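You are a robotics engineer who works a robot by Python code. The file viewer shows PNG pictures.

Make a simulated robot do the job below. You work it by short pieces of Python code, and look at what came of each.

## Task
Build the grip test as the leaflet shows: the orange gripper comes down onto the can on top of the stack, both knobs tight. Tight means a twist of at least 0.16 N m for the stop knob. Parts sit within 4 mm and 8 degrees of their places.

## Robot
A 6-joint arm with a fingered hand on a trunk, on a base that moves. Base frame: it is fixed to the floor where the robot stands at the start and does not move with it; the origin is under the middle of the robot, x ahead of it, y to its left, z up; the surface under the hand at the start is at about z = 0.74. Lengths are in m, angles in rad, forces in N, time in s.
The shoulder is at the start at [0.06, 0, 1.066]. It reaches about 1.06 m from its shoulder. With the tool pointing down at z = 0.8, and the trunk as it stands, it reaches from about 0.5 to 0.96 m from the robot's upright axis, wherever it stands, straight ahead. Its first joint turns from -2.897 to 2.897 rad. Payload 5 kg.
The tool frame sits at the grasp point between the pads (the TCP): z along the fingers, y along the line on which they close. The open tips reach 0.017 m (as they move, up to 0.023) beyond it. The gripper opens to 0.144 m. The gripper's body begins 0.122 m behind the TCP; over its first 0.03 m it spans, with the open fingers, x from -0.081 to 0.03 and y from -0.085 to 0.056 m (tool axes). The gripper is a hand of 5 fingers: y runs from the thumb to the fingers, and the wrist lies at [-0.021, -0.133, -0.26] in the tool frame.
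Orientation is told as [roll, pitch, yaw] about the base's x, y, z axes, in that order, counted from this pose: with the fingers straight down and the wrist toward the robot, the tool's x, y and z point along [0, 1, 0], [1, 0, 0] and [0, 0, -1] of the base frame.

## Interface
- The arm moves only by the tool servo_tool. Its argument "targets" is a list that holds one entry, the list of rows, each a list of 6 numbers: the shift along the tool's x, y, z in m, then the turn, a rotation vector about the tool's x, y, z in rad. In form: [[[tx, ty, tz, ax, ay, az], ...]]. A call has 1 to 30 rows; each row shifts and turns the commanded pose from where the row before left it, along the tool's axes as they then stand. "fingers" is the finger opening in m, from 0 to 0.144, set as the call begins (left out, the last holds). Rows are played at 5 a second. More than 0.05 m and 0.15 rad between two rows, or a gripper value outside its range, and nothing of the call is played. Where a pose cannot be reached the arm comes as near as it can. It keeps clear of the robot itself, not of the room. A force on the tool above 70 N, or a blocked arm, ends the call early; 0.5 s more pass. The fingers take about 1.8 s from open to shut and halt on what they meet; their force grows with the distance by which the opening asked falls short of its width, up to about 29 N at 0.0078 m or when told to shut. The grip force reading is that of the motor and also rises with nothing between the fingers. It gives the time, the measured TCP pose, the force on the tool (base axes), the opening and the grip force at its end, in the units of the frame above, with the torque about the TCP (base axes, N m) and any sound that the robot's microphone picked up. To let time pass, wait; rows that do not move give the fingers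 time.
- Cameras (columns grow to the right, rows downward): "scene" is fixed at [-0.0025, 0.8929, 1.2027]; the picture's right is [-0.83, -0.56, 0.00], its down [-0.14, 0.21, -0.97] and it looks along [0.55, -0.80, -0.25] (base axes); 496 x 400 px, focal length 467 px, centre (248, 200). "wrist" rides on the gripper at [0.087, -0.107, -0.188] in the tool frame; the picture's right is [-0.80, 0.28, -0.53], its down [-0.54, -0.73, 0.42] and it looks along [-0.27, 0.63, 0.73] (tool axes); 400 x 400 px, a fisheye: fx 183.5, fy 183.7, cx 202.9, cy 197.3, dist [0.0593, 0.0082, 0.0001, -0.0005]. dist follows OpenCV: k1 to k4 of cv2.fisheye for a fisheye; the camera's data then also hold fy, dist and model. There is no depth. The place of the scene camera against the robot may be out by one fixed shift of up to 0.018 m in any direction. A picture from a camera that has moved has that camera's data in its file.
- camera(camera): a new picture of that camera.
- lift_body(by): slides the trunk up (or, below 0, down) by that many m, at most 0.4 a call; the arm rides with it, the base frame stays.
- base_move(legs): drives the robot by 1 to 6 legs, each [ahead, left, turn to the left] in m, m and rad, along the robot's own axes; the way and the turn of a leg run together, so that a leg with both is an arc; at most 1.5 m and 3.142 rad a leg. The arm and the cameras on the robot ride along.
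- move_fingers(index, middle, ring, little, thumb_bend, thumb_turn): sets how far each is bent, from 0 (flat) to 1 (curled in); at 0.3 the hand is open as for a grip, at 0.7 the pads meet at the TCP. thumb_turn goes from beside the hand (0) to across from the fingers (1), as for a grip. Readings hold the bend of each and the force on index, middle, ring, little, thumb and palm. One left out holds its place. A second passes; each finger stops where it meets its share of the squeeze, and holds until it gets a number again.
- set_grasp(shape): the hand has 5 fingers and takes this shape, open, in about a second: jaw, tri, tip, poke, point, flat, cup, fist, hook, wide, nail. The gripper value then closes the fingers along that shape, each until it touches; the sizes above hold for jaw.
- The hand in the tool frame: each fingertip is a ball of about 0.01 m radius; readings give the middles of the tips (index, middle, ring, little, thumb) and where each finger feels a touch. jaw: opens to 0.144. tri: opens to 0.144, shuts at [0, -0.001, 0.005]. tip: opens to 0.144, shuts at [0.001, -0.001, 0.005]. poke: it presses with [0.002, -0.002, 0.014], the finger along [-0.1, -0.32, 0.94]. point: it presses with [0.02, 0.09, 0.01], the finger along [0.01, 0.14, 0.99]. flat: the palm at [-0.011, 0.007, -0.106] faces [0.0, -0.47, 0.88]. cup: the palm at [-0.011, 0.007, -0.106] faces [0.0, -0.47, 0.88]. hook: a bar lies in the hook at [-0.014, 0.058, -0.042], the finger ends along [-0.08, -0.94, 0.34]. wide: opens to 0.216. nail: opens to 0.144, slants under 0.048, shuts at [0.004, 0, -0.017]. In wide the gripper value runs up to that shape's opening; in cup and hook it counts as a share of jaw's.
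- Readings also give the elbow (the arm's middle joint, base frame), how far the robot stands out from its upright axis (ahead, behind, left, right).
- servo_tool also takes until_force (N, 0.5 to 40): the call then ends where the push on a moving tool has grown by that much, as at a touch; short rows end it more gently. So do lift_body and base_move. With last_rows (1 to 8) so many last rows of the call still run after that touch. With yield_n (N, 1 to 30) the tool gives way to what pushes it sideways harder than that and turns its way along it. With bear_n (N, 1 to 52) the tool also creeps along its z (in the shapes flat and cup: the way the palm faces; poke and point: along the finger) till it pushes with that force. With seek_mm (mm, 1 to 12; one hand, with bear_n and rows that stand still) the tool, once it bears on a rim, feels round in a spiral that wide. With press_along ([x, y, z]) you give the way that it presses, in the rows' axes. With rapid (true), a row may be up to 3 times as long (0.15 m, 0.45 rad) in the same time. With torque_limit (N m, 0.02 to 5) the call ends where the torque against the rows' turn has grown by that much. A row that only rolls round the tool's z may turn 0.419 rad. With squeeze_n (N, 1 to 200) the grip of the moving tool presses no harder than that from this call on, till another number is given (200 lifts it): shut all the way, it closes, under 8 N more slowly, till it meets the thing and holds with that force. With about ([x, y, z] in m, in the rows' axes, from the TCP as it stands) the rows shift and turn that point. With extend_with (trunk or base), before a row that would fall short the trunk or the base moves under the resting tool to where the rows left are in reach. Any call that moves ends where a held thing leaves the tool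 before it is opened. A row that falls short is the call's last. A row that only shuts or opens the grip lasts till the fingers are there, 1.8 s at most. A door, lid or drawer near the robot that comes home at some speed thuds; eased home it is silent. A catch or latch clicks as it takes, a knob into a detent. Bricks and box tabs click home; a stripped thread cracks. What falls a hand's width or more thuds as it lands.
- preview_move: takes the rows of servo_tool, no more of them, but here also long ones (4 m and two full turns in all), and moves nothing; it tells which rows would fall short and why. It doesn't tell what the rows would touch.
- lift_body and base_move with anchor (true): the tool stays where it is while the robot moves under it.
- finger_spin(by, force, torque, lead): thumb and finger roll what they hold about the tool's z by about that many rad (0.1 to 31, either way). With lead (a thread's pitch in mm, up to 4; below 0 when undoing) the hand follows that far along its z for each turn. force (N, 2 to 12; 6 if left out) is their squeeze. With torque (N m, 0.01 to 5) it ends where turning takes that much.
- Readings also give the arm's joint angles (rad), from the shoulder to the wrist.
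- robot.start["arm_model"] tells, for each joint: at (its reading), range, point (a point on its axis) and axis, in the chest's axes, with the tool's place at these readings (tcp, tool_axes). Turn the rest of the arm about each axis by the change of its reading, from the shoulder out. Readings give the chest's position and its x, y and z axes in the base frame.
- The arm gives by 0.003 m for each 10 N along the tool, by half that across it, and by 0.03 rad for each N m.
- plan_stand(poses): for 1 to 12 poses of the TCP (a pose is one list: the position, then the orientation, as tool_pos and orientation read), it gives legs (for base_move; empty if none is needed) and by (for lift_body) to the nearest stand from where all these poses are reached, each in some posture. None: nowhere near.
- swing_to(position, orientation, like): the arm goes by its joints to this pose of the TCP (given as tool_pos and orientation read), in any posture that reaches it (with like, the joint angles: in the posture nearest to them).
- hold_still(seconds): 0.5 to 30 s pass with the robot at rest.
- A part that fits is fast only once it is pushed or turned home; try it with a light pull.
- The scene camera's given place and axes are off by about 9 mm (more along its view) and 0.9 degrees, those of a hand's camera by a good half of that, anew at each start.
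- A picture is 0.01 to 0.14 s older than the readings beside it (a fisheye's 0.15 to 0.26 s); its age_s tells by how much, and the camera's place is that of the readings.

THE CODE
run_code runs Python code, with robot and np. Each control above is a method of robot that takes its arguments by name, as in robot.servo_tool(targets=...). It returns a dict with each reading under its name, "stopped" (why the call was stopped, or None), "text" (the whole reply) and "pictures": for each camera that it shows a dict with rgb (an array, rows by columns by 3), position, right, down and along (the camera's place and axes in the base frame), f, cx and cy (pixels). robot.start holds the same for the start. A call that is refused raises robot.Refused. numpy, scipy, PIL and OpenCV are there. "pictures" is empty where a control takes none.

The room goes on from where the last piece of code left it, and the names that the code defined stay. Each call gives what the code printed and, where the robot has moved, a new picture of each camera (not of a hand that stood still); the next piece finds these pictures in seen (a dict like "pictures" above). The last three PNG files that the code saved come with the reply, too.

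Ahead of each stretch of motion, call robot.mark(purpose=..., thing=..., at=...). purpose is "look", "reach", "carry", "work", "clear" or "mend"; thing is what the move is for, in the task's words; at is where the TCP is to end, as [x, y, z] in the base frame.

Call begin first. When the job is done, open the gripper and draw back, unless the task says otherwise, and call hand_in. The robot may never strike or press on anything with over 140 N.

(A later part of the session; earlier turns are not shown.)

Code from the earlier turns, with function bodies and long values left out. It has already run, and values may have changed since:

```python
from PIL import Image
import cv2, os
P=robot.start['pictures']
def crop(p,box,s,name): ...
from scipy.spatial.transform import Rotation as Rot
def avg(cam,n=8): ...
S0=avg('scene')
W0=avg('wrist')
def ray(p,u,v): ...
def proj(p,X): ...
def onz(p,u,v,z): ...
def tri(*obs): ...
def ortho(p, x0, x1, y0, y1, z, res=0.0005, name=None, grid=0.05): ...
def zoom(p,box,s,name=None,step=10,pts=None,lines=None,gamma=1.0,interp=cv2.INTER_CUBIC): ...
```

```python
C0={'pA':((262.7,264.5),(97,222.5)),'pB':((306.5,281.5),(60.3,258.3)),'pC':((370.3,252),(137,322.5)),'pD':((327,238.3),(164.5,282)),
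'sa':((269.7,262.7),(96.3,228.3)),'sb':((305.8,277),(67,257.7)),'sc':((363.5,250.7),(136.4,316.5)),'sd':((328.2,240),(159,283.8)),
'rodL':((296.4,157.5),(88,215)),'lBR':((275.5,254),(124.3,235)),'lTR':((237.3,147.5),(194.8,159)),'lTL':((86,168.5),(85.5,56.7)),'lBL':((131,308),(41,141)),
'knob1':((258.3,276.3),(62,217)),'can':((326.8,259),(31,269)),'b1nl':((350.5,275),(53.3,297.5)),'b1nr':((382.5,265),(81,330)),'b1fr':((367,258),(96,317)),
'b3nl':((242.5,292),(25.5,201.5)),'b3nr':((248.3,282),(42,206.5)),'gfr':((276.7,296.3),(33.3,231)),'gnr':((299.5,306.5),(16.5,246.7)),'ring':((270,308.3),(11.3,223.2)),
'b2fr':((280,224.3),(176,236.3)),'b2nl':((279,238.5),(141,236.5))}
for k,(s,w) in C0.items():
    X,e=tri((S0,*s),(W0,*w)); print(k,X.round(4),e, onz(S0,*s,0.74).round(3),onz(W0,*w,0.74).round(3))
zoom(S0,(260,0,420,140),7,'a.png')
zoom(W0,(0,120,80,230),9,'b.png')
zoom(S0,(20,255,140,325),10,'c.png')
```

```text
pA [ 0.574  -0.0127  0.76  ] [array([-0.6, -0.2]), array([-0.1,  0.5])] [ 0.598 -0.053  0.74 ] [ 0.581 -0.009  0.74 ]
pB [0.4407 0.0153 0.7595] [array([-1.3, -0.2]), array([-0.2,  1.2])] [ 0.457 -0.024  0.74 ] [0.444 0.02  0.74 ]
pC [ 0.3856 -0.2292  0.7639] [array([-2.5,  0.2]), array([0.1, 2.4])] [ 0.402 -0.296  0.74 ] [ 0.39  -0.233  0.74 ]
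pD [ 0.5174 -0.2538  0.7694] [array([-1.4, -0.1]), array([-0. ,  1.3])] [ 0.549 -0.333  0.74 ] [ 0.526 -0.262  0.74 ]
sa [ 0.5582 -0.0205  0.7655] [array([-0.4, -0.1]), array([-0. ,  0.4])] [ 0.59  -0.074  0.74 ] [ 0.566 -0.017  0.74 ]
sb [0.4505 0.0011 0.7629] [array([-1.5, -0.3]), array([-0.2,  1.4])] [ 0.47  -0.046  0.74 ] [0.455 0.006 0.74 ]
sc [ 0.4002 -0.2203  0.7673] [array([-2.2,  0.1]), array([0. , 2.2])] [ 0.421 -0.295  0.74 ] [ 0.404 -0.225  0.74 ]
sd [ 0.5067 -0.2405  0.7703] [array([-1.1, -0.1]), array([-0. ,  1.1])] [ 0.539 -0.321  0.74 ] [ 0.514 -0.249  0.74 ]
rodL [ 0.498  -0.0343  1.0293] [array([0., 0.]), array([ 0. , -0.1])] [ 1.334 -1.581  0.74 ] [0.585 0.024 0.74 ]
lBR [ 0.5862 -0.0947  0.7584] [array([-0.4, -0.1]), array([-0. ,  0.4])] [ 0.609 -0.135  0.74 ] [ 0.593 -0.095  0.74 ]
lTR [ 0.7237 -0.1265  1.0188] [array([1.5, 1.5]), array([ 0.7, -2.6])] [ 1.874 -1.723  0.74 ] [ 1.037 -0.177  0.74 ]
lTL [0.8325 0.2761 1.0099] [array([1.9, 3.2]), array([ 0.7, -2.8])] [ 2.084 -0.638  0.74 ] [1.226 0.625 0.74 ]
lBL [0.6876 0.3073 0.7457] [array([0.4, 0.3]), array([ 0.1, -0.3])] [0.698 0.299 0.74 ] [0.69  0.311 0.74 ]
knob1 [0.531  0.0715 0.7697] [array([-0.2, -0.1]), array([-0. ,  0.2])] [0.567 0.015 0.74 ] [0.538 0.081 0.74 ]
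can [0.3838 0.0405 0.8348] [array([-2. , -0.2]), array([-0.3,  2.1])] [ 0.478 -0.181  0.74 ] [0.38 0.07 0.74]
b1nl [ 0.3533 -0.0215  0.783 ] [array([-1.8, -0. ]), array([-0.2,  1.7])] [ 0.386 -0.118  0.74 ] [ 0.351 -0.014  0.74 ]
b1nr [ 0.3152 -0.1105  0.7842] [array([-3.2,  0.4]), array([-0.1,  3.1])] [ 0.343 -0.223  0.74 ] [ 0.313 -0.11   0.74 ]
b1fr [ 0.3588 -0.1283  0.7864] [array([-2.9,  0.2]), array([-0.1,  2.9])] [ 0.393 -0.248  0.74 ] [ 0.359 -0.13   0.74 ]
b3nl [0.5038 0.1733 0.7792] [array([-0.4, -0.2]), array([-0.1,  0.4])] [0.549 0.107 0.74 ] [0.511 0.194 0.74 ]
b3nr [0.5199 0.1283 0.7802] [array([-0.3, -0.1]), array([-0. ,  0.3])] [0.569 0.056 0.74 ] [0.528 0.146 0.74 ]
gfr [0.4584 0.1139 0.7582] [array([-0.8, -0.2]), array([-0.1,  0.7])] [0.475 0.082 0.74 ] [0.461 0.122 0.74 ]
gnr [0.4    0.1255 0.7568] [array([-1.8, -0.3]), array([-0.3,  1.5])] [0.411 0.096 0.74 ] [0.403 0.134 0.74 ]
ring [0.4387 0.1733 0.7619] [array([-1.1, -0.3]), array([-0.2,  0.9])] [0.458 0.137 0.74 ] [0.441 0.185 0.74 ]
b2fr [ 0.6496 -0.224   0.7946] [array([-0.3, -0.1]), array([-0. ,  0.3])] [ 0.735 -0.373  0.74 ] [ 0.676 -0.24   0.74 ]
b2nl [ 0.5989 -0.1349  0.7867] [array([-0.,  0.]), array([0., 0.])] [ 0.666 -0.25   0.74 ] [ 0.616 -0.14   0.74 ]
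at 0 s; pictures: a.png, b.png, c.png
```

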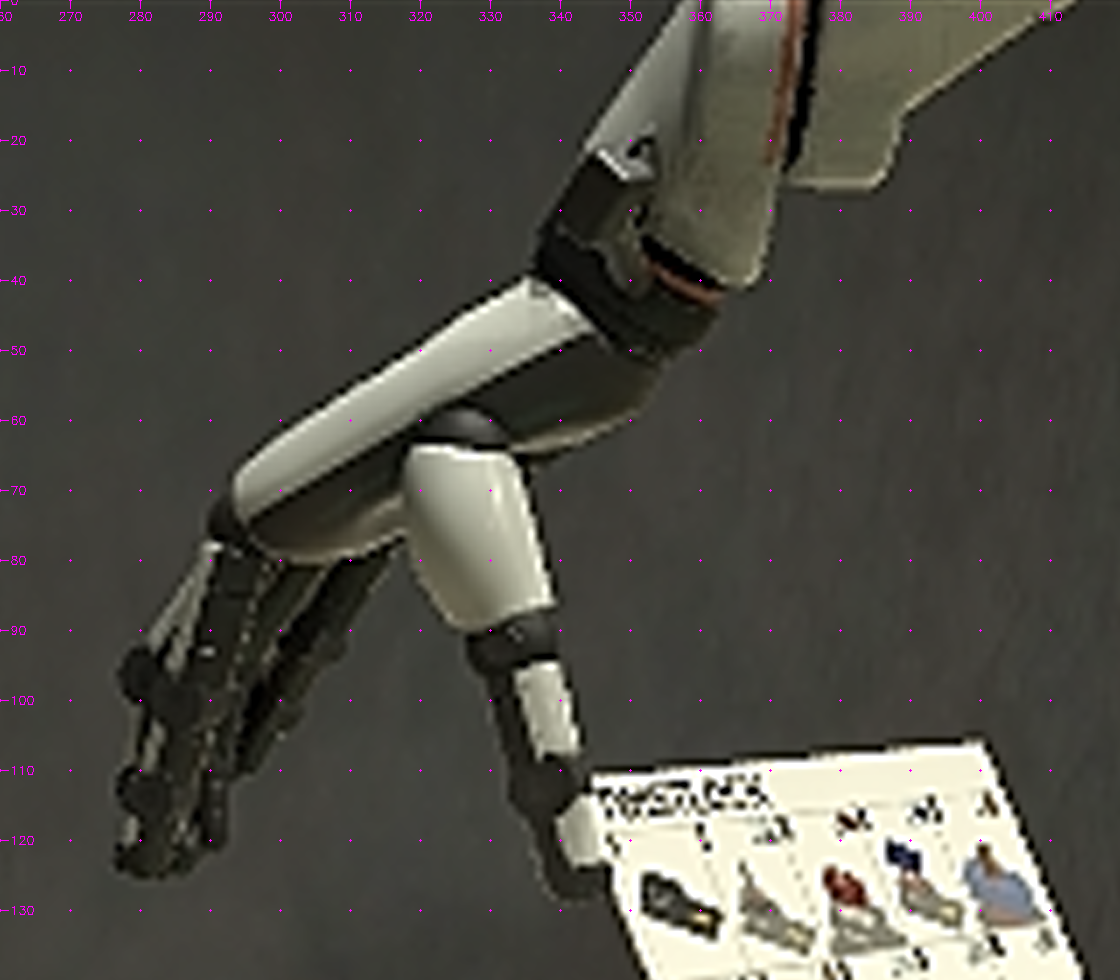

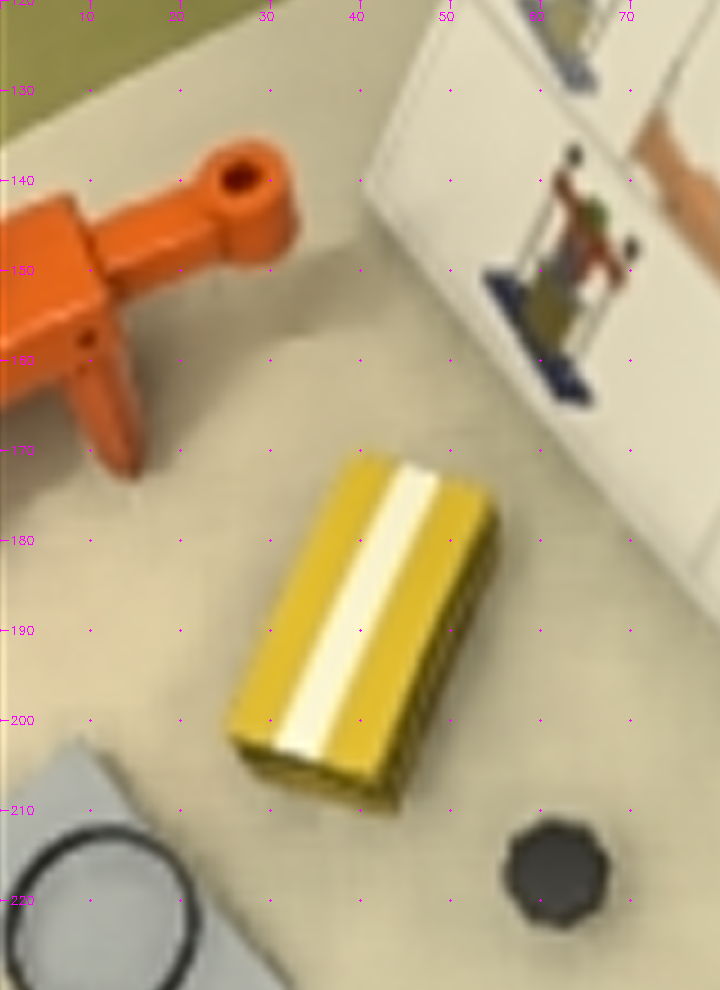

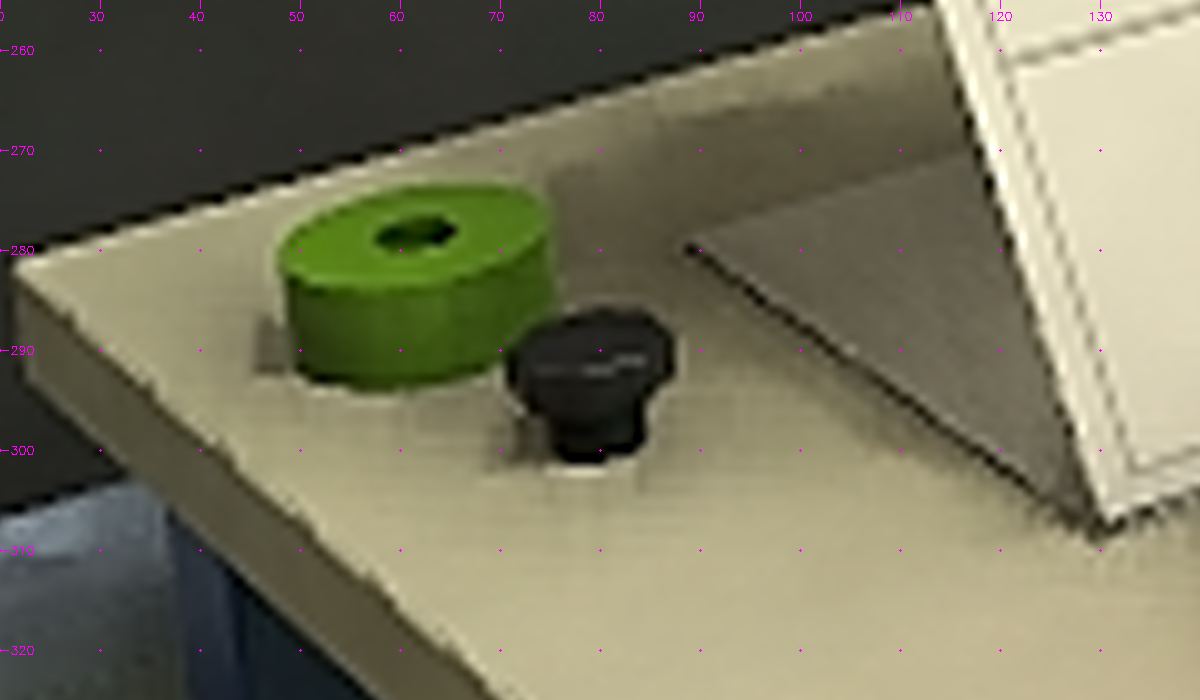

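```python
AM=robot.start['arm_model']
R0=np.array([[0,1,0],[1,0,0],[0,0,-1.]]).T
def Rrpy(o): return Rot.from_euler('xyz',o).as_matrix()@R0
def rpyR(R): return Rot.from_matrix(R@R0.T).as_euler('xyz')
def fk(q,allp=False):
    R=np.eye(3);t=np.zeros(3);pts=[]
    for i in range(7):
        a=np.array(AM['axis'][i]);p=np.array(AM['point'][i])
        pts.append(R@p+t)
        if np.linalg.norm(a)<.5: continue
        Ri=Rot.from_rotvec(a/np.linalg.norm(a)*(q[i]-AM['at'][i])).as_matrix()
        t=R@(p-Ri@p)+t; R=R@Ri
    P=R@np.array(AM['tcp'])+t; RR=R@np.array(AM['tool_axes']).T
    return (P,RR,pts) if allp else (P,RR)
from scipy.optimize import least_squares
IDX=[0,1,3,4,5,6]
lo=np.array(AM['range'])[IDX,0];hi=np.array(AM['range'])[IDX,1]
def ik(P,R,chest,q0=None,head=0):
    Rc=Rot.from_euler('z',head).as_matrix()
    P=Rc.T@(np.array(P)-chest);R=Rc.T@R
    q0=np.array(AM['at'] if q0 is None else q0)
    def f(x):
        q=np.zeros(7);q[IDX]=x;p,r=fk(q)
        return np.r_[p-P,0.3*Rot.from_matrix(r@R.T).as_rotvec()]
    s=least_squares(f,np.clip(q0[IDX],lo+1e-4,hi-1e-4),bounds=(lo,hi))
    q=np.zeros(7);q[IDX]=s.x
    return q,np.linalg.norm(s.fun)
T={'box1':([0.355,-0.07,0.765],-0.4),'box2':([0.625,-0.18,0.765],0.05),'box3':([0.555,0.17,0.765],-1.2),'stack':([0.48,-0.12,0.78],-0.2),'stackhi':([0.48,-0.12,0.98],-0.2),
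'plate':([0.43,0.17,0.755],-0.2),'can':([0.385,0.04,0.81],0),'grip':([0.56,0.30,0.83],-1.77),'griphi':([0.48,-0.12,1.10],-0.2),'weight':([0.9,0.32,0.76],-1.0),'knob2':([0.82,0.33,0.76],-1.),'rodR':([0.46,-0.215,1.05],0),'rodL':([0.5,-0.03,1.05],0)}
for ch in ([0,0,1.066],[0,0,1.17],[-0.1,0,1.066],[-0.1,0,1.0],[-0.15,0,1.0]):
    print(ch)
    for k,(p,y) in T.items():
        q,e=ik(p,Rrpy([0,0,y]),np.array(ch)); print('  ',k,q.round(2),round(e,3))
print(robot.plan_stand(poses=[p+[0,0,y] for k,(p,y) in T.items() if k in('box1','box2','box3','stack','stackhi','plate','can')]))
```

```text
[0, 0, 1.066]
   box1 [ 0.22  0.19  0.    2.57  1.3  -0.13 -1.09] 0.094
   box2 [ 0.45  0.56  0.    1.99  1.48  0.34 -2.06] 0.0
   box3 [-0.59  0.62  0.    1.88 -1.1   1.14  2.05] 0.0
   stack [ 0.38  0.21  0.    2.53 -0.35 -0.31  0.35] 0.0
   stackhi [ 0.38 -0.29  0.    2.4   0.15  0.48 -0.52] 0.0
   plate [-0.64  0.28  0.    2.56  1.4  -0.57 -0.34] 0.0
   can [-0.09  0.01  0.    2.57 -0.52  0.13  0.52] 0.076
   grip [-0.71  0.87  0.    1.24 -0.99  1.91  1.97] 0.0
   griphi [ 0.38 -0.4   0.    2.18 -0.06  0.85 -0.49] 0.0
   weight [-0.51  1.5   0.    0.26  2.86 -1.45 -1.05] 0.068
   knob2 [-0.57  1.52  0.    0.21 -1.16  1.67  1.17] 0.022
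   rodR [ 0.72 -0.22  0.    2.16  0.36  0.92 -1.3 ] 0.0
   rodL [ 0.17 -0.36  0.    2.27 -0.    0.69 -0.46] 0.0
[0, 0, 1.17]
   box1 [ 0.22  0.69  0.    2.57  0.38 -0.75  0.19] 0.068
   box2 [ 0.45  0.81  0.    1.93  2.01  0.39 -2.64] 0.0
   box3 [-0.59  0.86  0.    1.81  2.53 -1.01 -0.36] 0.0
   stack [ 0.38  0.58  0.    2.46 -0.05 -0.63  0.2 ] 0.0
   stackhi [ 0.38 -0.08  0.    2.51  0.95  0.15 -1.17] 0.0
   plate [-0.64  0.66  0.    2.46  1.05 -0.74  0.17] 0.0
   can [-0.09  0.46  0.    2.57  0.25 -0.46  0.07] 0.066
   grip [-0.71  1.03  0.    1.22 -0.91  1.73  2.11] 0.0
   griphi [ 0.38 -0.32  0.    2.38  0.11  0.53 -0.5 ] 0.0
   weight [-0.5   1.65  0.    0.21  2.83 -1.34 -1.04] 0.078
   knob2 [-0.57  1.61  0.    0.3   2.86 -1.46 -0.92] 0.032
   rodR [ 0.72 -0.09  0.    2.31  0.66  0.66 -1.53] 0.0
   rodL [ 0.17 -0.23  0.    2.44  0.24  0.36 -0.54] 0.0
[-0.1, 0, 1.066]
   box1 [ 0.14  0.23  0.    2.57  0.67 -0.33 -0.28] 0.021
   box2 [ 0.37  0.74  0.    1.66  0.99  0.33 -1.48] 0.0
   box3 [-0.5   0.8   0.    1.55  2.71 -1.22 -0.62] 0.0
   stack [ 0.29  0.38  0.    2.25 -0.33 -0.17  0.34] 0.0
   stackhi [ 0.29 -0.02  0.    2.14  0.03  0.44 -0.31] 0.0
   plate [-0.48  0.41  0.    2.31  1.42 -0.47 -0.58] 0.0
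   can [-0.06  0.09  0.    2.57  0.3  -0.18 -0.15] 0.003
   grip [-0.62  1.17  0.    0.68 -1.22  2.21  1.63] 0.0
   griphi [ 0.29 -0.12  0.    1.94 -0.12  0.79 -0.34] 0.0
   weight [-0.45  1.54  0.    0.21  2.8  -1.26 -1.15] 0.134
   knob2 [-0.5   1.52  0.    0.23  2.86 -1.43 -1.07] 0.084
   rodR [ 0.57  0.    0.    1.93  0.31  0.83 -1.1 ] 0.0
   rodL [ 0.13 -0.07  0.    2.01 -0.03  0.65 -0.39] 0.0
[-0.1, 0, 1.0]
   box1 [ 0.14 -0.01  0.    2.57 -1.61  0.18  1.73] 0.021
   box2 [ 0.37  0.62  0.    1.67  0.69  0.41 -1.21] 0.0
   box3 [-0.5   0.69  0.    1.55 -1.1   1.32  1.73] 0.0
   stack [ 0.29  0.22  0.    2.25  1.05  0.07 -1.16] 0.0
   stackhi [ 0.29 -0.09  0.    2.04 -0.06  0.64 -0.32] 0.0
   plate [-0.48  0.23  0.    2.32  1.82 -0.45 -1.03] 0.0
   can [-0.06 -0.12  0.    2.55 -0.56  0.09  0.57] 0.0
   grip [-0.62  1.12  0.    0.62 -1.35  2.39  1.45] 0.0
   griphi [ 0.29 -0.14  0.    1.79 -0.19  0.98 -0.38] 0.0
   weight [-0.45  1.46  0.    0.21  2.84 -1.34 -1.17] 0.132
   knob2 [-0.5   1.45  0.    0.21 -1.11  1.52  1.16] 0.083
   rodR [ 0.57 -0.03  0.    1.81  0.18  1.   -1.05] 0.0
   rodL [ 0.13 -0.11  0.    1.89 -0.11  0.84 -0.41] 0.0
[-0.15, 0, 1.0]
   box1 [ 0.12  0.07  0.    2.51 -1.97  0.21  2.09] 0.0
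   box2 [ 0.34  0.73  0.    1.47  0.52  0.46 -1.03] 0.0
   box3 [-0.46  0.8   0.    1.36  2.82 -1.38 -0.74] 0.0
   stack [ 0.26  0.33  0.    2.1   0.4   0.1  -0.49] 0.0
   stackhi [ 0.26  0.04  0.    1.9  -0.1   0.65 -0.27] 0.0
   plate [-0.43  0.32  0.    2.19 -1.46  0.43  1.75] 0.0
   can [-0.05  0.01  0.    2.41 -0.45  0.09  0.44] 0.0
   grip [-0.59  1.34  0.    0.21 -1.59  2.64  1.14] 0.018
   griphi [ 0.26 -0.    0.    1.65 -0.22  0.99 -0.34] 0.0
   weight [-0.42  1.47  0.    0.21  2.79 -1.23 -1.21] 0.166
   knob2 [-0.47  1.46  0.    0.21 -1.07  1.4   1.2 ] 0.115
   rodR [ 0.52  0.09  0.    1.68  0.15  0.98 -0.97] 0.0
   rodL [ 0.11  0.03  0.    1.74 -0.12  0.85 -0.39] 0.0
{'stopped': None, 'text': 'legs: [[-0.075, 0.15, 0.0]]\nby: 0.0', 'legs': [[-0.075, 0.15, 0.0]], 'by': 0.0, 'pictures': {}}
at 0 s; pictures: scene, wrist
```

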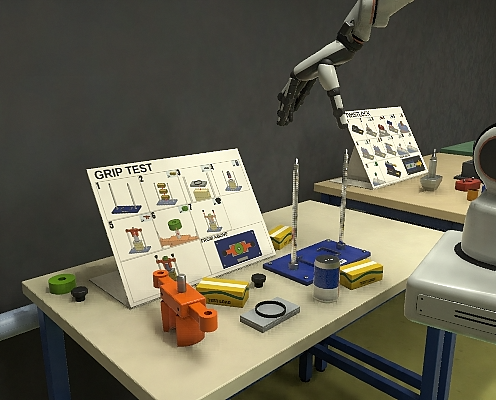

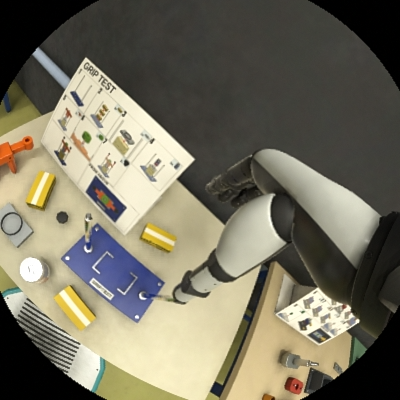

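```python
def segd(p,a,b):
    t=np.clip((p-a)@(b-a)/((b-a)@(b-a)),0,1); return np.linalg.norm(p-a-t*(b-a))
rodR=np.array([0.46,-0.21,1.03]);rodL=np.array([0.498,-0.034,1.03])
T={'box1':([0.355,-0.07,0.77],[0,0,-0.4]),'box2':([0.625,-0.185,0.77],[0,0.26,0.05]),'box3':([0.555,0.16,0.77],[0,0,-1.2]),'stack':([0.48,-0.11,0.78],[0,0,-0.2]),'stackhi':([0.48,-0.11,0.98],[0,0,-0.2]),
'plate':([0.43,0.17,0.765],[0,0,-0.2]),'can':([0.385,0.04,0.81],[0,0,0]),'grip':([0.56,0.30,0.83],[0,0,1.37]),'griphi':([0.48,-0.12,1.10],[0,0,-0.2])}
def ikpos(p,R,ch,head=0):
    best=None
    for q4 in (0,-1,1):
        q0=np.array([-np.arctan2(p[1]-ch[1],p[0]-ch[0]),0.3,0,2.0,q4,0.7,-q4])
        q,e=ik(p,R,np.array(ch),q0,head)
        sc=e*1000+(q[5]<0)*1+abs(q[4])*0.01
        if best is None or sc<best[0]: best=(sc,q,e)
    return best[1:]
for ch in ([-0.15,0,1.066],[-0.15,0,0.9],[-0.2,0,1.066],[-0.2,0,0.95],[-0.2,0,0.85],[-0.2,0.05,0.9],[-0.25,0.0,0.9]):
    print(ch)
    for k,(p,o) in T.items():
        q,e=ikpos(p,Rrpy(o),ch); _,_,pts=fk(q,True); a=pts[4]+ch;b=pts[5]+ch
        print('  ',k,q.round(2),round(e,3),'fore clr',round(segd(rodR,a,b),3),round(segd(rodL,a,b),3))
```

```text
[-0.15, 0, 1.066]
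   box1 [ 0.12  0.26  0.    2.5  -2.63  0.35  2.71] 0.0 fore clr 0.292 0.274
   box2 [ 0.31  0.98  0.    1.13  0.01  0.79 -0.71] 0.0 fore clr 0.08 0.168
   box3 [-0.45  0.88  0.    1.37 -1.1   1.27  1.73] 0.0 fore clr 0.452 0.296
   stack [ 0.24  0.47  0.    2.11 -0.25 -0.09  0.26] 0.0 fore clr 0.156 0.169
   stackhi [ 0.24  0.1   0.    2.   -0.06  0.46 -0.19] 0.0 fore clr 0.262 0.269
   plate [-0.43  0.46  0.    2.18 -1.8   0.42  2.12] 0.0 fore clr 0.419 0.292
   can [-0.05  0.19  0.    2.43  0.3  -0.15 -0.18] 0.0 fore clr 0.312 0.255
   grip [-0.25  0.86  0.    1.25  0.5   1.03 -1.86] 0.0 fore clr 0.37 0.207
   griphi [ 0.26  0.01  0.    1.8  -0.15  0.8  -0.29] 0.0 fore clr 0.362 0.373
[-0.15, 0, 0.9]
   box1 [ 0.12 -0.19  0.    2.43 -0.65  0.37  0.67] 0.0 fore clr 0.292 0.274
   box2 [ 0.31  0.8   0.    1.03 -0.14  1.13 -0.73] 0.0 fore clr 0.059 0.156
   box3 [-0.45  0.66  0.    1.32 -1.13  1.54  1.43] 0.0 fore clr 0.437 0.289
   stack [ 0.24  0.15  0.    2.04 -0.02  0.36 -0.18] 0.0 fore clr 0.156 0.169
   stackhi [ 0.24 -0.01  0.    1.71 -0.22  0.93 -0.29] 0.0 fore clr 0.262 0.269
   plate [-0.43  0.11  0.    2.13 -0.97  0.58  1.13] 0.0 fore clr 0.419 0.292
   can [-0.05 -0.18  0.    2.31 -0.2   0.42  0.02] 0.0 fore clr 0.312 0.255
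   grip [-0.25  0.7   0.    1.1   0.28  1.32 -1.71] 0.0 fore clr 0.355 0.197
   griphi [ 0.26  0.04  0.    1.36 -0.32  1.29 -0.42] 0.0 fore clr 0.362 0.373
[-0.2, 0, 1.066]
   box1 [ 0.1   0.35  0.    2.36 -2.45  0.3   2.56] 0.0 fore clr 0.292 0.274
   box2 [ 0.29  1.16  0.    0.79 -0.09  0.97 -0.69] 0.0 fore clr 0.068 0.163
   box3 [-0.42  1.01  0.    1.14 -1.1   1.35  1.59] 0.0 fore clr 0.451 0.295
   stack [ 0.21  0.56  0.    1.94  2.21  0.01 -2.22] 0.0 fore clr 0.156 0.169
   stackhi [ 0.21  0.23  0.    1.84 -0.11  0.49 -0.15] 0.0 fore clr 0.262 0.269
   plate [-0.38  0.54  0.    2.03 -1.65  0.39  1.93] 0.0 fore clr 0.419 0.292
   can [-0.05  0.29  0.    2.28  0.39 -0.09 -0.31] 0.0 fore clr 0.312 0.255
   grip [-0.23  1.02  0.    0.96  0.4   1.16 -1.8 ] 0.0 fore clr 0.366 0.204
   griphi [ 0.23  0.15  0.    1.64 -0.19  0.82 -0.26] 0.0 fore clr 0.362 0.373
[-0.2, 0, 0.95]
   box1 [ 0.1   0.05  0.    2.34 -1.    0.25  1.1 ] 0.0 fore clr 0.292 0.274
   box2 [ 0.29  1.04  0.    0.72 -0.18  1.2  -0.72] 0.0 fore clr 0.054 0.156
   box3 [-0.42  0.85  0.    1.12 -1.12  1.52  1.41] 0.0 fore clr 0.443 0.292
   stack [ 0.21  0.34  0.    1.92 -0.04  0.27 -0.11] 0.0 fore clr 0.156 0.169
   stackhi [ 0.21  0.14  0.    1.66 -0.2   0.81 -0.23] 0.0 fore clr 0.262 0.269
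   plate [-0.38  0.3   0.    2.02 -1.06  0.49  1.26] 0.0 fore clr 0.419 0.292
   can [-0.05  0.04  0.    2.23 -0.19  0.27  0.09] 0.0 fore clr 0.312 0.255
   grip [-0.23  0.92  0.    0.86  0.26  1.36 -1.72] 0.0 fore clr 0.356 0.197
   griphi [ 0.23  0.15  0.    1.35 -0.3   1.16 -0.35] 0.0 fore clr 0.362 0.373
[-0.2, 0, 0.85]
   box1 [ 0.1  -0.13  0.    2.23 -0.55  0.52  0.49] 0.0 fore clr 0.292 0.274
   box2 [ 0.29  1.07  0.    0.43 -0.31  1.52 -0.8 ] 0.0 fore clr 0.035 0.15
   box3 [-0.42  0.78  0.    1.   -1.18  1.72  1.2 ] 0.0 fore clr 0.437 0.29
   stack [ 0.21  0.21  0.    1.82 -0.12  0.54 -0.16] 0.0 fore clr 0.156 0.169
   stackhi [ 0.21  0.14  0.    1.42 -0.29  1.1  -0.31] 0.0 fore clr 0.262 0.269
   plate [-0.38  0.16  0.    1.93 -0.81  0.68  0.86] 0.0 fore clr 0.419 0.292
   can [-0.05 -0.1   0.    2.1  -0.21  0.57 -0.06] 0.0 fore clr 0.312 0.255
   grip [-0.23  0.93  0.    0.6   0.11  1.62 -1.67] 0.0 fore clr 0.347 0.189
   griphi [ 0.23  0.26  0.    0.97 -0.42  1.52 -0.47] 0.0 fore clr 0.362 0.373
[-0.2, 0.05, 0.9]
   box1 [ 0.24 -0.03  0.    2.27 -0.45  0.32  0.41] 0.0 fore clr 0.292 0.274
   box2 [ 0.35  1.2   0.    0.32 -0.29  1.51 -0.86] 0.0 fore clr 0.042 0.143
   box3 [-0.35  0.74  0.    1.18 -1.12  1.52  1.32] 0.0 fore clr 0.453 0.298
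   stack [ 0.31  0.3   0.    1.83  0.07  0.43 -0.36] 0.0 fore clr 0.156 0.169
   stackhi [ 0.31  0.17  0.    1.5  -0.17  0.97 -0.4 ] 0.0 fore clr 0.262 0.269
   plate [-0.28  0.18  0.    2.04 -0.85  0.5   0.94] 0.0 fore clr 0.419 0.292
   can [ 0.08 -0.04  0.    2.17  0.03  0.43 -0.3 ] 0.0 fore clr 0.312 0.255
   grip [-0.16  0.85  0.    0.84  0.2   1.49 -1.78] 0.0 fore clr 0.363 0.2
   griphi [ 0.33  0.23  0.    1.12 -0.3   1.35 -0.52] 0.0 fore clr 0.362 0.373
[-0.25, 0.0, 0.9]
   box1 [ 0.09  0.08  0.    2.15 -0.68  0.4   0.7 ] 0.0 fore clr 0.292 0.274
   box2 [ 0.27  1.27  0.    0.21 -0.31  1.49 -0.76] 0.022 fore clr 0.031 0.152
   box3 [-0.39  1.01  0.    0.72 -1.19  1.75  1.14] 0.0 fore clr 0.442 0.292
   stack [ 0.19  0.39  0.    1.7  -0.13  0.46 -0.1 ] 0.0 fore clr 0.156 0.169
   stackhi [ 0.19  0.28  0.    1.37 -0.27  1.   -0.26] 0.0 fore clr 0.262 0.269
   plate [-0.35  0.34  0.    1.82 -0.84  0.59  0.93] 0.0 fore clr 0.419 0.292
   can [-0.04  0.09  0.    2.02 -0.18  0.44 -0.01] 0.0 fore clr 0.312 0.255
   grip [-0.22  1.22  0.    0.21  0.07  1.7  -1.67] 0.013 fore clr 0.347 0.187
   griphi [ 0.21  0.36  0.    0.95 -0.39  1.4  -0.41] 0.0 fore clr 0.362 0.373
at 0 s; pictures: none, as the robot has not moved
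```

```python
for ch in ([-0.1,0.2,0.92],[-0.1,0.2,1.0],[-0.12,0.15,0.92],[-0.12,0.15,1.0],[-0.1,0.25,0.95],[-0.08,0.28,0.95],[-0.08,0.28,1.05]):
    print(ch)
    for k,(p,o) in T.items():
        q,e=ikpos(p,Rrpy(o),ch); _,_,pts=fk(q,True); a=pts[4]+ch;b=pts[5]+ch
        print('  ',k,q.round(2),round(e,3),'fore clr',round(segd(rodR,a,b),3),round(segd(rodL,a,b),3))
st=robot.start
Pt=np.array(st['tool_pos']);Rt=Rrpy(st['orientation'])
pts=[Pt+Rt@np.array(f) for f in st['fingertips']]+[W0['position'],Pt+Rt@np.array([-0.021,-0.133,-0.26]),Pt]
zoom(S0,(260,0,430,140),7,'a.png',pts=pts)
zoom(W0,(150,120,400,330),5,'b.png',pts=pts[:5]+[Pt],gamma=0.7)
print([proj(S0,x).round(1) for x in pts])
```

```text
[-0.1, 0.2, 0.92]
   box1 [ 0.73 -0.04  0.    2.34  0.66  0.34 -1.07] 0.0 fore clr 0.292 0.274
   box2 [ 0.6   1.    0.    0.72 -0.12  1.32 -1.09] 0.0 fore clr 0.07 0.118
   box3 [-0.14  0.4   0.    1.78 -1.1   1.14  1.5 ] 0.0 fore clr 0.481 0.31
   stack [ 0.67  0.28  0.    1.92  0.55  0.51 -1.15] 0.0 fore clr 0.156 0.169
   stackhi [ 0.67  0.12  0.    1.61  0.1   1.   -0.9 ] 0.0 fore clr 0.262 0.269
   plate [ 0.07 -0.08  0.    2.4  -0.46  0.23  0.44] 0.0 fore clr 0.419 0.292
   can [ 0.56 -0.15  0.    2.34  0.58  0.58 -1.27] 0.0 fore clr 0.312 0.255
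   grip [ 0.06  0.5   0.    1.47  0.31  1.39 -2.1 ] 0.0 fore clr 0.389 0.215
   griphi [ 0.68  0.17  0.    1.26 -0.07  1.35 -0.91] 0.0 fore clr 0.362 0.373
[-0.1, 0.2, 1.0]
   box1 [ 0.73  0.14  0.    2.39  1.57  0.23 -1.95] 0.0 fore clr 0.292 0.274
   box2 [ 0.6   1.06  0.    0.82 -0.03  1.14 -1.08] 0.0 fore clr 0.077 0.129
   box3 [-0.14  0.52  0.    1.82 -1.15  1.    1.69] 0.0 fore clr 0.482 0.31
   stack [ 0.67  0.41  0.    1.96  0.92  0.38 -1.47] 0.0 fore clr 0.156 0.169
   stackhi [ 0.67  0.15  0.    1.77  0.24  0.79 -0.95] 0.0 fore clr 0.262 0.269
   plate [ 0.07  0.11  0.    2.45 -2.29  0.11  2.34] 0.0 fore clr 0.419 0.292
   can [ 0.56  0.02  0.    2.41  1.05  0.41 -1.69] 0.0 fore clr 0.312 0.255
   grip [ 0.06  0.58  0.    1.55  0.41  1.24 -2.17] 0.0 fore clr 0.39 0.215
   griphi [ 0.68  0.13  0.    1.5   0.05  1.12 -0.91] 0.0 fore clr 0.362 0.373
[-0.12, 0.15, 0.92]
   box1 [ 0.58 -0.08  0.    2.39  0.44  0.26 -0.71] 0.0 fore clr 0.292 0.274
   box2 [ 0.52  0.95  0.    0.81 -0.11  1.25 -1.  ] 0.0 fore clr 0.067 0.13
   box3 [-0.23  0.47  0.    1.67 -1.1   1.23  1.5 ] 0.0 fore clr 0.474 0.307
   stack [ 0.56  0.25  0.    1.96  0.49  0.44 -0.97] 0.0 fore clr 0.156 0.169
   stackhi [ 0.56  0.08  0.    1.66  0.05  0.95 -0.75] 0.0 fore clr 0.262 0.269
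   plate [-0.07 -0.03  0.    2.35 -0.77  0.29  0.83] 0.0 fore clr 0.419 0.292
   can [ 0.4  -0.16  0.    2.35  0.49  0.48 -1.02] 0.0 fore clr 0.312 0.255
   grip [-0.02  0.55  0.    1.39  0.32  1.35 -2.01] 0.0 fore clr 0.384 0.213
   griphi [ 0.58  0.13  0.    1.31 -0.11  1.3  -0.79] 0.0 fore clr 0.362 0.373
[-0.12, 0.15, 1.0]
   box1 [ 0.58  0.11  0.    2.43  1.89  0.14 -2.11] 0.0 fore clr 0.292 0.274
   box2 [ 0.52  1.01  0.    0.9  -0.03  1.08 -0.99] 0.0 fore clr 0.075 0.139
   box3 [-0.23  0.59  0.    1.71 -1.13  1.09  1.68] 0.0 fore clr 0.477 0.308
   stack [ 0.56  0.39  0.    2.    0.93  0.29 -1.36] 0.0 fore clr 0.156 0.169
   stackhi [ 0.56  0.12  0.    1.81  0.18  0.73 -0.78] 0.0 fore clr 0.262 0.269
   plate [-0.07  0.16  0.    2.39 -1.83  0.19  1.95] 0.0 fore clr 0.419 0.292
   can [ 0.4   0.    0.    2.42  1.07  0.3  -1.53] 0.0 fore clr 0.312 0.255
   grip [-0.02  0.63  0.    1.46  0.42  1.21 -2.08] 0.0 fore clr 0.387 0.214
   griphi [ 0.58  0.09  0.    1.54 -0.    1.07 -0.77] 0.0 fore clr 0.362 0.373
[-0.1, 0.25, 0.95]
   box1 [ 0.83  0.11  0.    2.26  0.91  0.35 -1.41] 0.0 fore clr 0.292 0.274
   box2 [ 0.65  1.26  0.    0.32 -0.18  1.51 -1.18] 0.0 fore clr 0.069 0.103
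   box3 [-0.05  0.43  0.    1.81 -1.12  1.01  1.54] 0.0 fore clr 0.486 0.311
   stack [ 0.74  0.4   0.    1.82  0.64  0.53 -1.31] 0.0 fore clr 0.156 0.169
   stackhi [ 0.74  0.22  0.    1.56  0.17  0.98 -1.01] 0.0 fore clr 0.262 0.269
   plate [ 0.22  0.    0.    2.41  0.1   0.1  -0.16] 0.0 fore clr 0.419 0.292
   can [ 0.67 -0.02  0.    2.29  0.73  0.58 -1.53] 0.0 fore clr 0.312 0.255
   grip [ 0.14  0.54  0.    1.49  0.31  1.4  -2.21] 0.0 fore clr 0.391 0.215
   griphi [ 0.76  0.25  0.    1.23 -0.01  1.32 -1.  ] 0.0 fore clr 0.362 0.373
[-0.08, 0.28, 0.95]
   box1 [ 0.92  0.13  0.    2.23  0.91  0.41 -1.51] 0.0 fore clr 0.292 0.274
   box2 [ 0.7   1.32  0.    0.21 -0.2   1.58 -1.24] 0.001 fore clr 0.071 0.094
   box3 [ 0.01  0.38  0.    1.89 -1.13  0.95  1.54] 0.0 fore clr 0.487 0.311
   stack [ 0.81  0.42  0.    1.8   0.65  0.58 -1.39] 0.0 fore clr 0.156 0.169
   stackhi [ 0.81  0.24  0.    1.54  0.2   1.02 -1.1 ] 0.0 fore clr 0.262 0.269
   plate [ 0.32 -0.03  0.    2.44  0.65  0.13 -0.81] 0.0 fore clr 0.419 0.292
   can [ 0.76 -0.    0.    2.27  0.73  0.65 -1.64] 0.0 fore clr 0.312 0.255
   grip [ 0.2   0.5   0.    1.55  0.3   1.42 -2.27] 0.0 fore clr 0.391 0.215
   griphi [ 0.82  0.27  0.    1.2   0.01  1.36 -1.07] 0.0 fore clr 0.362 0.373
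[-0.08, 0.28, 1.05]
   box1 [ 0.92  0.37  0.    2.26  1.67  0.35 -2.28] 0.0 fore clr 0.292 0.274
   box2 [ 0.7   1.33  0.    0.45 -0.07  1.3  -1.21] 0.0 fore clr 0.079 0.109
   box3 [ 0.01  0.57  0.    1.91 -1.26  0.82  1.83] 0.0 fore clr 0.487 0.311
   stack [ 0.81  0.59  0.    1.83  1.03  0.45 -1.73] 0.0 fore clr 0.156 0.169
   stackhi [ 0.81  0.3   0.    1.7   0.38  0.78 -1.19] 0.0 fore clr 0.262 0.269
   plate [ 0.32  0.26  0.    2.46  2.75  0.26 -2.99] 0.0 fore clr 0.419 0.292
   can [ 0.77  0.22  0.    2.33  1.23  0.51 -2.12] 0.0 fore clr 0.312 0.255
   grip [ 0.2   0.63  0.    1.61  0.42  1.24 -2.35] 0.0 fore clr 0.391 0.215
   griphi [ 0.82  0.25  0.    1.47  0.16  1.08 -1.1 ] 0.0 fore clr 0.362 0.373
[array([281.6, 128.4]), array([286. , 128.1]), array([290. , 125.2]), array([295.3, 114.9]), array([342. , 131.2]), array([340.9,  45. ]), array([372.8,  14.6]), array([311.1, 128.1])]
at 0 s; pictures: a.png, b.png
```

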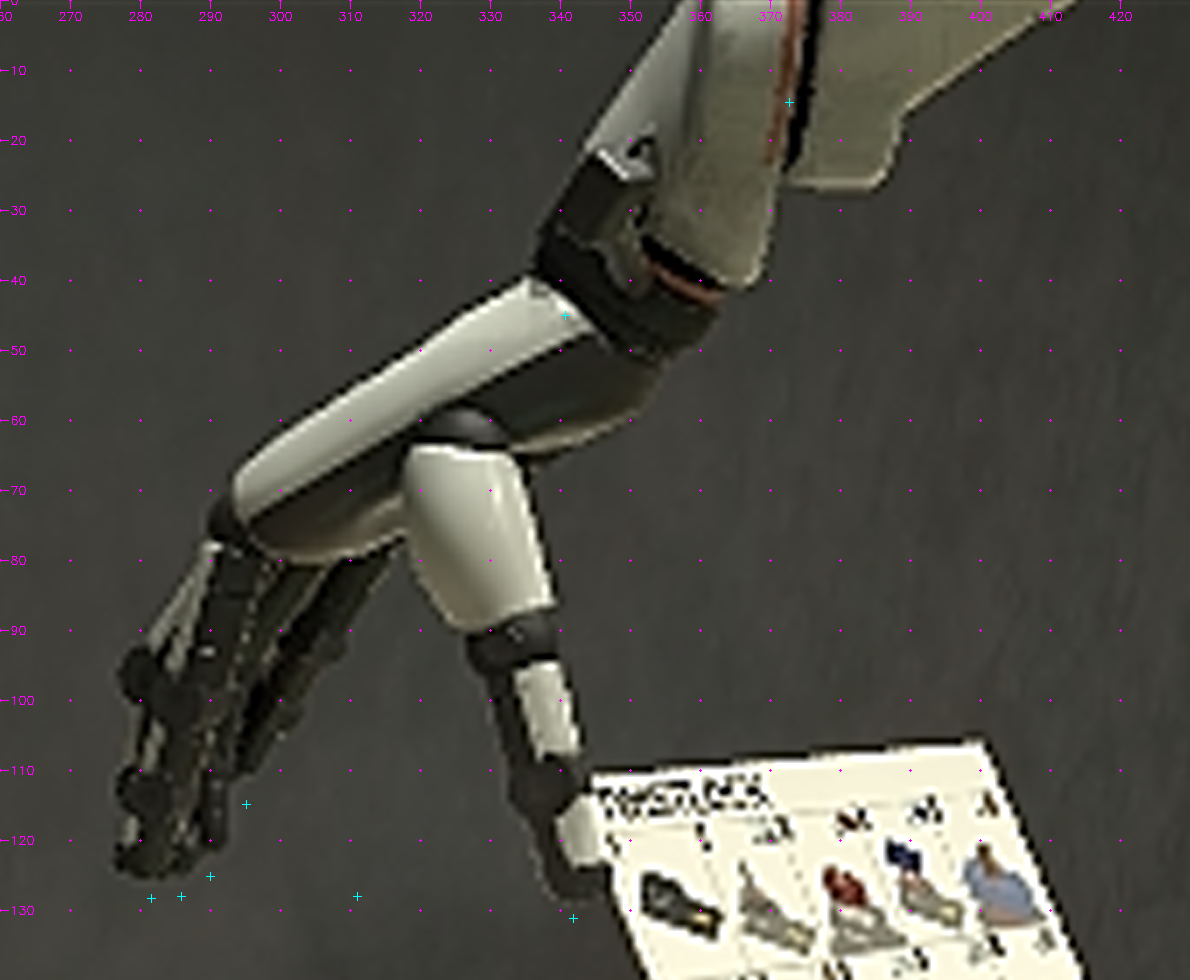

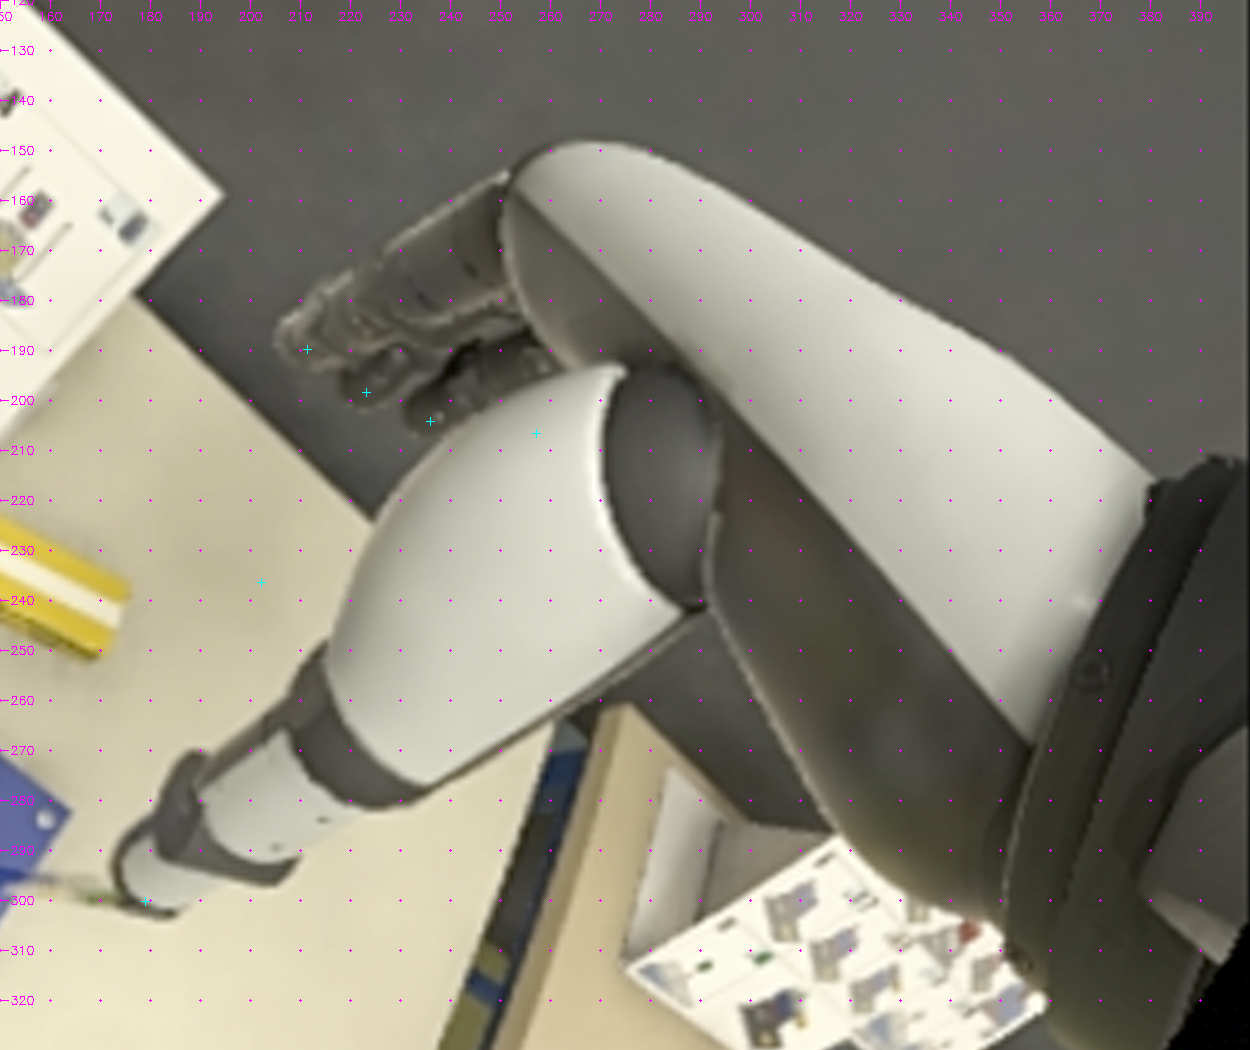

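```python
for ch in ([-0.14,0.1,0.9],[-0.14,0.1,0.86]):
    print(ch)
    for k,(p,o) in T.items():
        q,e=ikpos(p,Rrpy(o),ch); _,_,pts=fk(q,True); a=pts[4]+ch;b=pts[5]+ch
        print('  ',k,q.round(2),round(e,3))
for ch in ([-0.14,0.1,0.9],[-0.14,0.1,1.05],[-0.14,0.1,1.16],[0,0,1.066]):
  for o in ([0,-0.26,0.05],[0,0.26,0.05],[-0.1,0.24,0.05],[-0.2,0.2,0.05],[-0.15,0.26,0.05]):
    q,e=ikpos([0.625,-0.185,0.77],Rrpy(o),ch); _,_,pts=fk(q,True); a=pts[4]+ch;b=pts[5]+ch;c=pts[6]+ch
    print(ch,o,q.round(2),round(e,3),b.round(3),'fore clr',round(segd(rodR,a,b),3),round(segd(rodL,a,b),3),round(segd(rodR,c,b),3))
```

```text
[-0.14, 0.1, 0.9]
   box1 [ 0.42 -0.14  0.    2.39 -0.01  0.29 -0.15] 0.0
   box2 [ 0.45  0.91  0.    0.82 -0.14  1.26 -0.92] 0.0
   box3 [-0.3   0.53  0.    1.52 -1.1   1.36  1.44] 0.0
   stack [ 0.45  0.21  0.    1.96  0.31  0.43 -0.7 ] 0.0
   stackhi [ 0.45  0.06  0.    1.63 -0.06  0.97 -0.59] 0.0
   plate [-0.2   0.    0.    2.25 -0.82  0.42  0.9 ] 0.0
   can [ 0.24 -0.18  0.    2.32  0.25  0.47 -0.66] 0.0
   grip [-0.1   0.61  0.    1.25  0.29  1.37 -1.9 ] 0.0
   griphi [ 0.47  0.12  0.    1.27 -0.2   1.33 -0.67] 0.0
[-0.14, 0.1, 0.86]
   box1 [ 0.42 -0.21  0.    2.34 -0.07  0.42 -0.17] 0.0
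   box2 [ 0.45  0.91  0.    0.74 -0.19  1.37 -0.93] 0.0
   box3 [-0.3   0.49  0.    1.48 -1.11  1.44  1.36] 0.0
   stack [ 0.45  0.16  0.    1.92  0.2   0.53 -0.64] 0.0
   stackhi [ 0.45  0.06  0.    1.53 -0.11  1.08 -0.6 ] 0.0
   plate [-0.2  -0.06  0.    2.21 -0.7   0.52  0.71] 0.0
   can [ 0.24 -0.24  0.    2.26  0.15  0.59 -0.61] 0.0
   grip [-0.1   0.59  0.    1.18  0.24  1.46 -1.87] 0.0
   griphi [ 0.47  0.16  0.    1.11 -0.26  1.47 -0.7 ] 0.0
[-0.14, 0.1, 0.9] [0, -0.26, 0.05] [ 0.55  0.6   0.    1.53  1.03  0.58 -1.69] 0.0 [ 0.431 -0.216  0.987] fore clr 0.052 0.191 0.052
[-0.14, 0.1, 0.9] [0, 0.26, 0.05] [ 0.45  0.91  0.    0.82 -0.14  1.26 -0.92] 0.0 [ 0.564 -0.209  1.056] fore clr 0.061 0.138 0.107
[-0.14, 0.1, 0.9] [-0.1, 0.24, 0.05] [ 0.42  0.84  0.    0.95 -0.17  1.11 -0.87] 0.0 [ 0.557 -0.184  1.055] fore clr 0.076 0.123 0.104
[-0.14, 0.1, 0.9] [-0.2, 0.2, 0.05] [ 0.39  0.76  0.    1.1  -0.19  0.94 -0.8 ] 0.0 [ 0.544 -0.158  1.051] fore clr 0.088 0.107 0.101
[-0.14, 0.1, 0.9] [-0.15, 0.26, 0.05] [ 0.4   0.84  0.    0.96 -0.23  1.11 -0.84] 0.0 [ 0.562 -0.17   1.056] fore clr 0.087 0.113 0.113
[-0.14, 0.1, 1.05] [0, -0.26, 0.05] [ 0.55  0.84  0.    1.54  1.53  0.54 -2.22] 0.0 [ 0.431 -0.216  0.987] fore clr 0.05 0.19 0.052
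[-0.14, 0.1, 1.05] [0, 0.26, 0.05] [ 0.45  1.05  0.    0.95 -0.    0.95 -0.89] 0.0 [ 0.564 -0.209  1.056] fore clr 0.078 0.152 0.107
[-0.14, 0.1, 1.05] [-0.1, 0.24, 0.05] [ 0.42  0.99  0.    1.07 -0.04  0.8  -0.83] 0.0 [ 0.557 -0.184  1.055] fore clr 0.087 0.136 0.104
[-0.14, 0.1, 1.05] [-0.2, 0.2, 0.05] [ 0.39  0.93  0.    1.2  -0.08  0.63 -0.75] 0.0 [ 0.544 -0.158  1.051] fore clr 0.093 0.117 0.101
[-0.14, 0.1, 1.05] [-0.15, 0.26, 0.05] [ 0.4   0.99  0.    1.07 -0.12  0.79 -0.78] 0.0 [ 0.562 -0.17   1.056] fore clr 0.097 0.126 0.113
[-0.14, 0.1, 1.16] [0, -0.26, 0.05] [ 0.55  1.07  0.    1.45  1.77  0.57 -2.51] 0.0 [ 0.431 -0.216  0.987] fore clr 0.048 0.19 0.052
[-0.14, 0.1, 1.16] [0, 0.26, 0.05] [ 0.45  1.23  0.    0.9   0.08  0.8  -0.9 ] 0.0 [ 0.564 -0.209  1.056] fore clr 0.085 0.16 0.107
[-0.14, 0.1, 1.16] [-0.1, 0.24, 0.05] [ 0.42  1.17  0.    1.02  0.04  0.65 -0.83] 0.0 [ 0.557 -0.184  1.055] fore clr 0.092 0.142 0.104
[-0.14, 0.1, 1.16] [-0.2, 0.2, 0.05] [ 0.39  1.11  0.    1.15 -0.01  0.47 -0.73] 0.0 [ 0.544 -0.158  1.051] fore clr 0.096 0.122 0.101
[-0.14, 0.1, 1.16] [-0.15, 0.26, 0.05] [ 0.4   1.17  0.    1.02 -0.05  0.64 -0.76] 0.0 [ 0.562 -0.17   1.056] fore clr 0.102 0.133 0.113
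[0, 0, 1.066] [0, -0.26, 0.05] [ 0.53  0.57  0.    2.15  2.07  0.67 -2.89] 0.0 [ 0.431 -0.216  0.987] fore clr 0.043 0.192 0.052
[0, 0, 1.066] [0, 0.26, 0.05] [ 0.39  0.63  0.    1.77  0.28  0.49 -0.91] 0.0 [ 0.564 -0.209  1.056] fore clr 0.097 0.176 0.107
[0, 0, 1.066] [-0.1, 0.24, 0.05] [ 0.35  0.59  0.    1.83  0.17  0.37 -0.77] 0.0 [ 0.557 -0.184  1.055] fore clr 0.098 0.154 0.104
[0, 0, 1.066] [-0.2, 0.2, 0.05] [ 0.32  0.56  0.    1.9  -0.02  0.23 -0.54] 0.0 [ 0.544 -0.158  1.051] fore clr 0.098 0.129 0.101
[0, 0, 1.066] [-0.15, 0.26, 0.05] [ 0.33  0.59  0.    1.83 -0.    0.37 -0.62] 0.0 [ 0.562 -0.17   1.056] fore clr 0.107 0.145 0.113
at 0 s; pictures: none, as the robot has not moved
```

```python
import pickle,time
VIEWS={'S0':S0,'W0':W0}
LOG=[]
def show(r,full=False):
    LOG.append({k:v for k,v in r.items() if k!='pictures'})
    print('t',r['t'],'pos',r['tool_pos'],'ori',r['orientation'],'F',r['ft_force'],'T',r['ft_torque'],'w',r['width'],'gf',r['gripper_force'],'stopped',r['stopped'])
    print('   q',r['joint angles'],'chest',r['chest position'],'ff',r['finger forces'])
    if full: print(r['text'])
    global LAST; LAST=r
def snap(name,n=6,scene=True):
    w=avg('wrist',n); w['rd']={k:v for k,v in LAST.items() if k!='pictures'}; VIEWS['W'+name]=w
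    if scene:
        s=avg('scene',2); s['rd']=w['rd']; VIEWS['S'+name]=s
    return w
robot.mark(purpose='reach',thing='first box',at=[0.355,-0.065,0.77])
r=robot.base_move(legs=[[-0.14,0.10,0]]); show(r,True)
W1=snap('1')
```

```text
t 1.6 pos [0.3936, -0.074, 1.0808] ori [0.002, 0.0, -0.002] F [0.3, -0.2, -0.5] T [0.02, 0.06, 0.0] w 0.144 gf 0.0 stopped None
   q [0.518, -0.152, 0.0, 2.011, 0.218, 0.88, -0.995] chest [-0.138, 0.0985, 1.0665] ff [0.0, 0.1, 0.1, 0.0, 0.0, 0.1]
t: 1.6
tool_pos: [0.3936, -0.074, 1.0808]
orientation: [0.002, 0.0, -0.002]
ft_force: [0.3, -0.2, -0.5]
ft_torque: [0.02, 0.06, 0.0]
width: 0.144
gripper_force: 0.0
shape: jaw
bend: [0.3, 0.3, 0.3, 0.3, 0.3, 0.97]
finger forces: [0.0, 0.1, 0.1, 0.0, 0.0, 0.1]
fingertips: [[0.0082, 0.0807, 0.0048], [-0.0165, 0.0818, 0.0062], [-0.0387, 0.0823, 0.0003], [-0.061, 0.0795, -0.0256], [-0.0002, -0.0828, 0.0024]]
joint angles: [0.518, -0.152, 0.0, 2.011, 0.218, 0.88, -0.995]
elbow: [-0.0919, 0.1077, 1.4205]
trunk travel left (down, up): [-0.475, 0.115]
robot x, y, heading: [-0.142, 0.0984, -0.001]
stands out: [0.641, 0.319, 0.319, 0.319]
chest position: [-0.138, 0.0985, 1.0665]
chest axes: [[1.0, -0.0016, -0.0009], [0.0016, 1.0, 0.0002], [0.0009, -0.0002, 1.0]]
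wrist noise 4.789415314282537
scene noise 0.4076495295698925
at 2 s; pictures: scene, wrist
```

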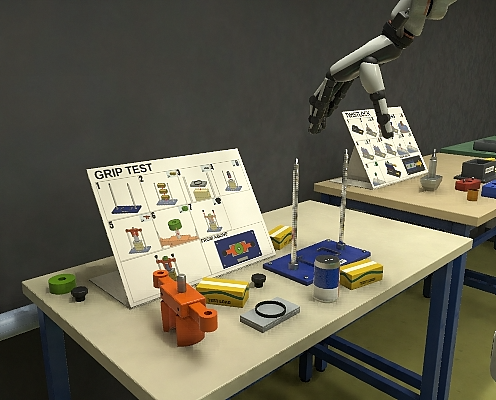

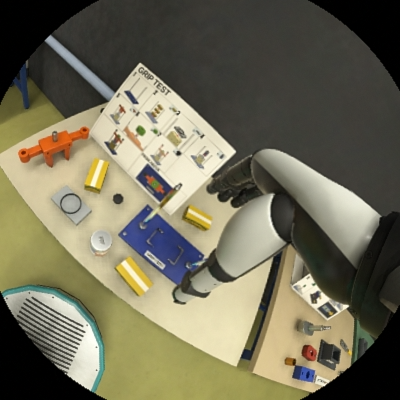

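```python
print({a:b for a,b in W1.items() if a not in('rgb','rgbf','rd')})
zoom(W1,(80,170,225,305),8,'a.png')
zoom(W1,(0,110,130,235),9,'b.png')
zoom(VIEWS['S1'],(290,0,496,150),6,'c.png')
```

```text
{'position': array([0.2861, 0.0151, 1.2695]), 'right': array([ 0.2822, -0.798 ,  0.5325]), 'down': array([-0.7277, -0.5397, -0.4232]), 'along': array([ 0.6252, -0.2681, -0.733 ]), 'f': 183.5, 'cx': 202.9, 'cy': 197.3, 'fy': 183.7, 'dist': array([ 0.0593,  0.0082,  0.0001, -0.0005]), 'model': 'fisheye', 'age_s': 0.231}
at 2 s; pictures: a.png, b.png, c.png
```

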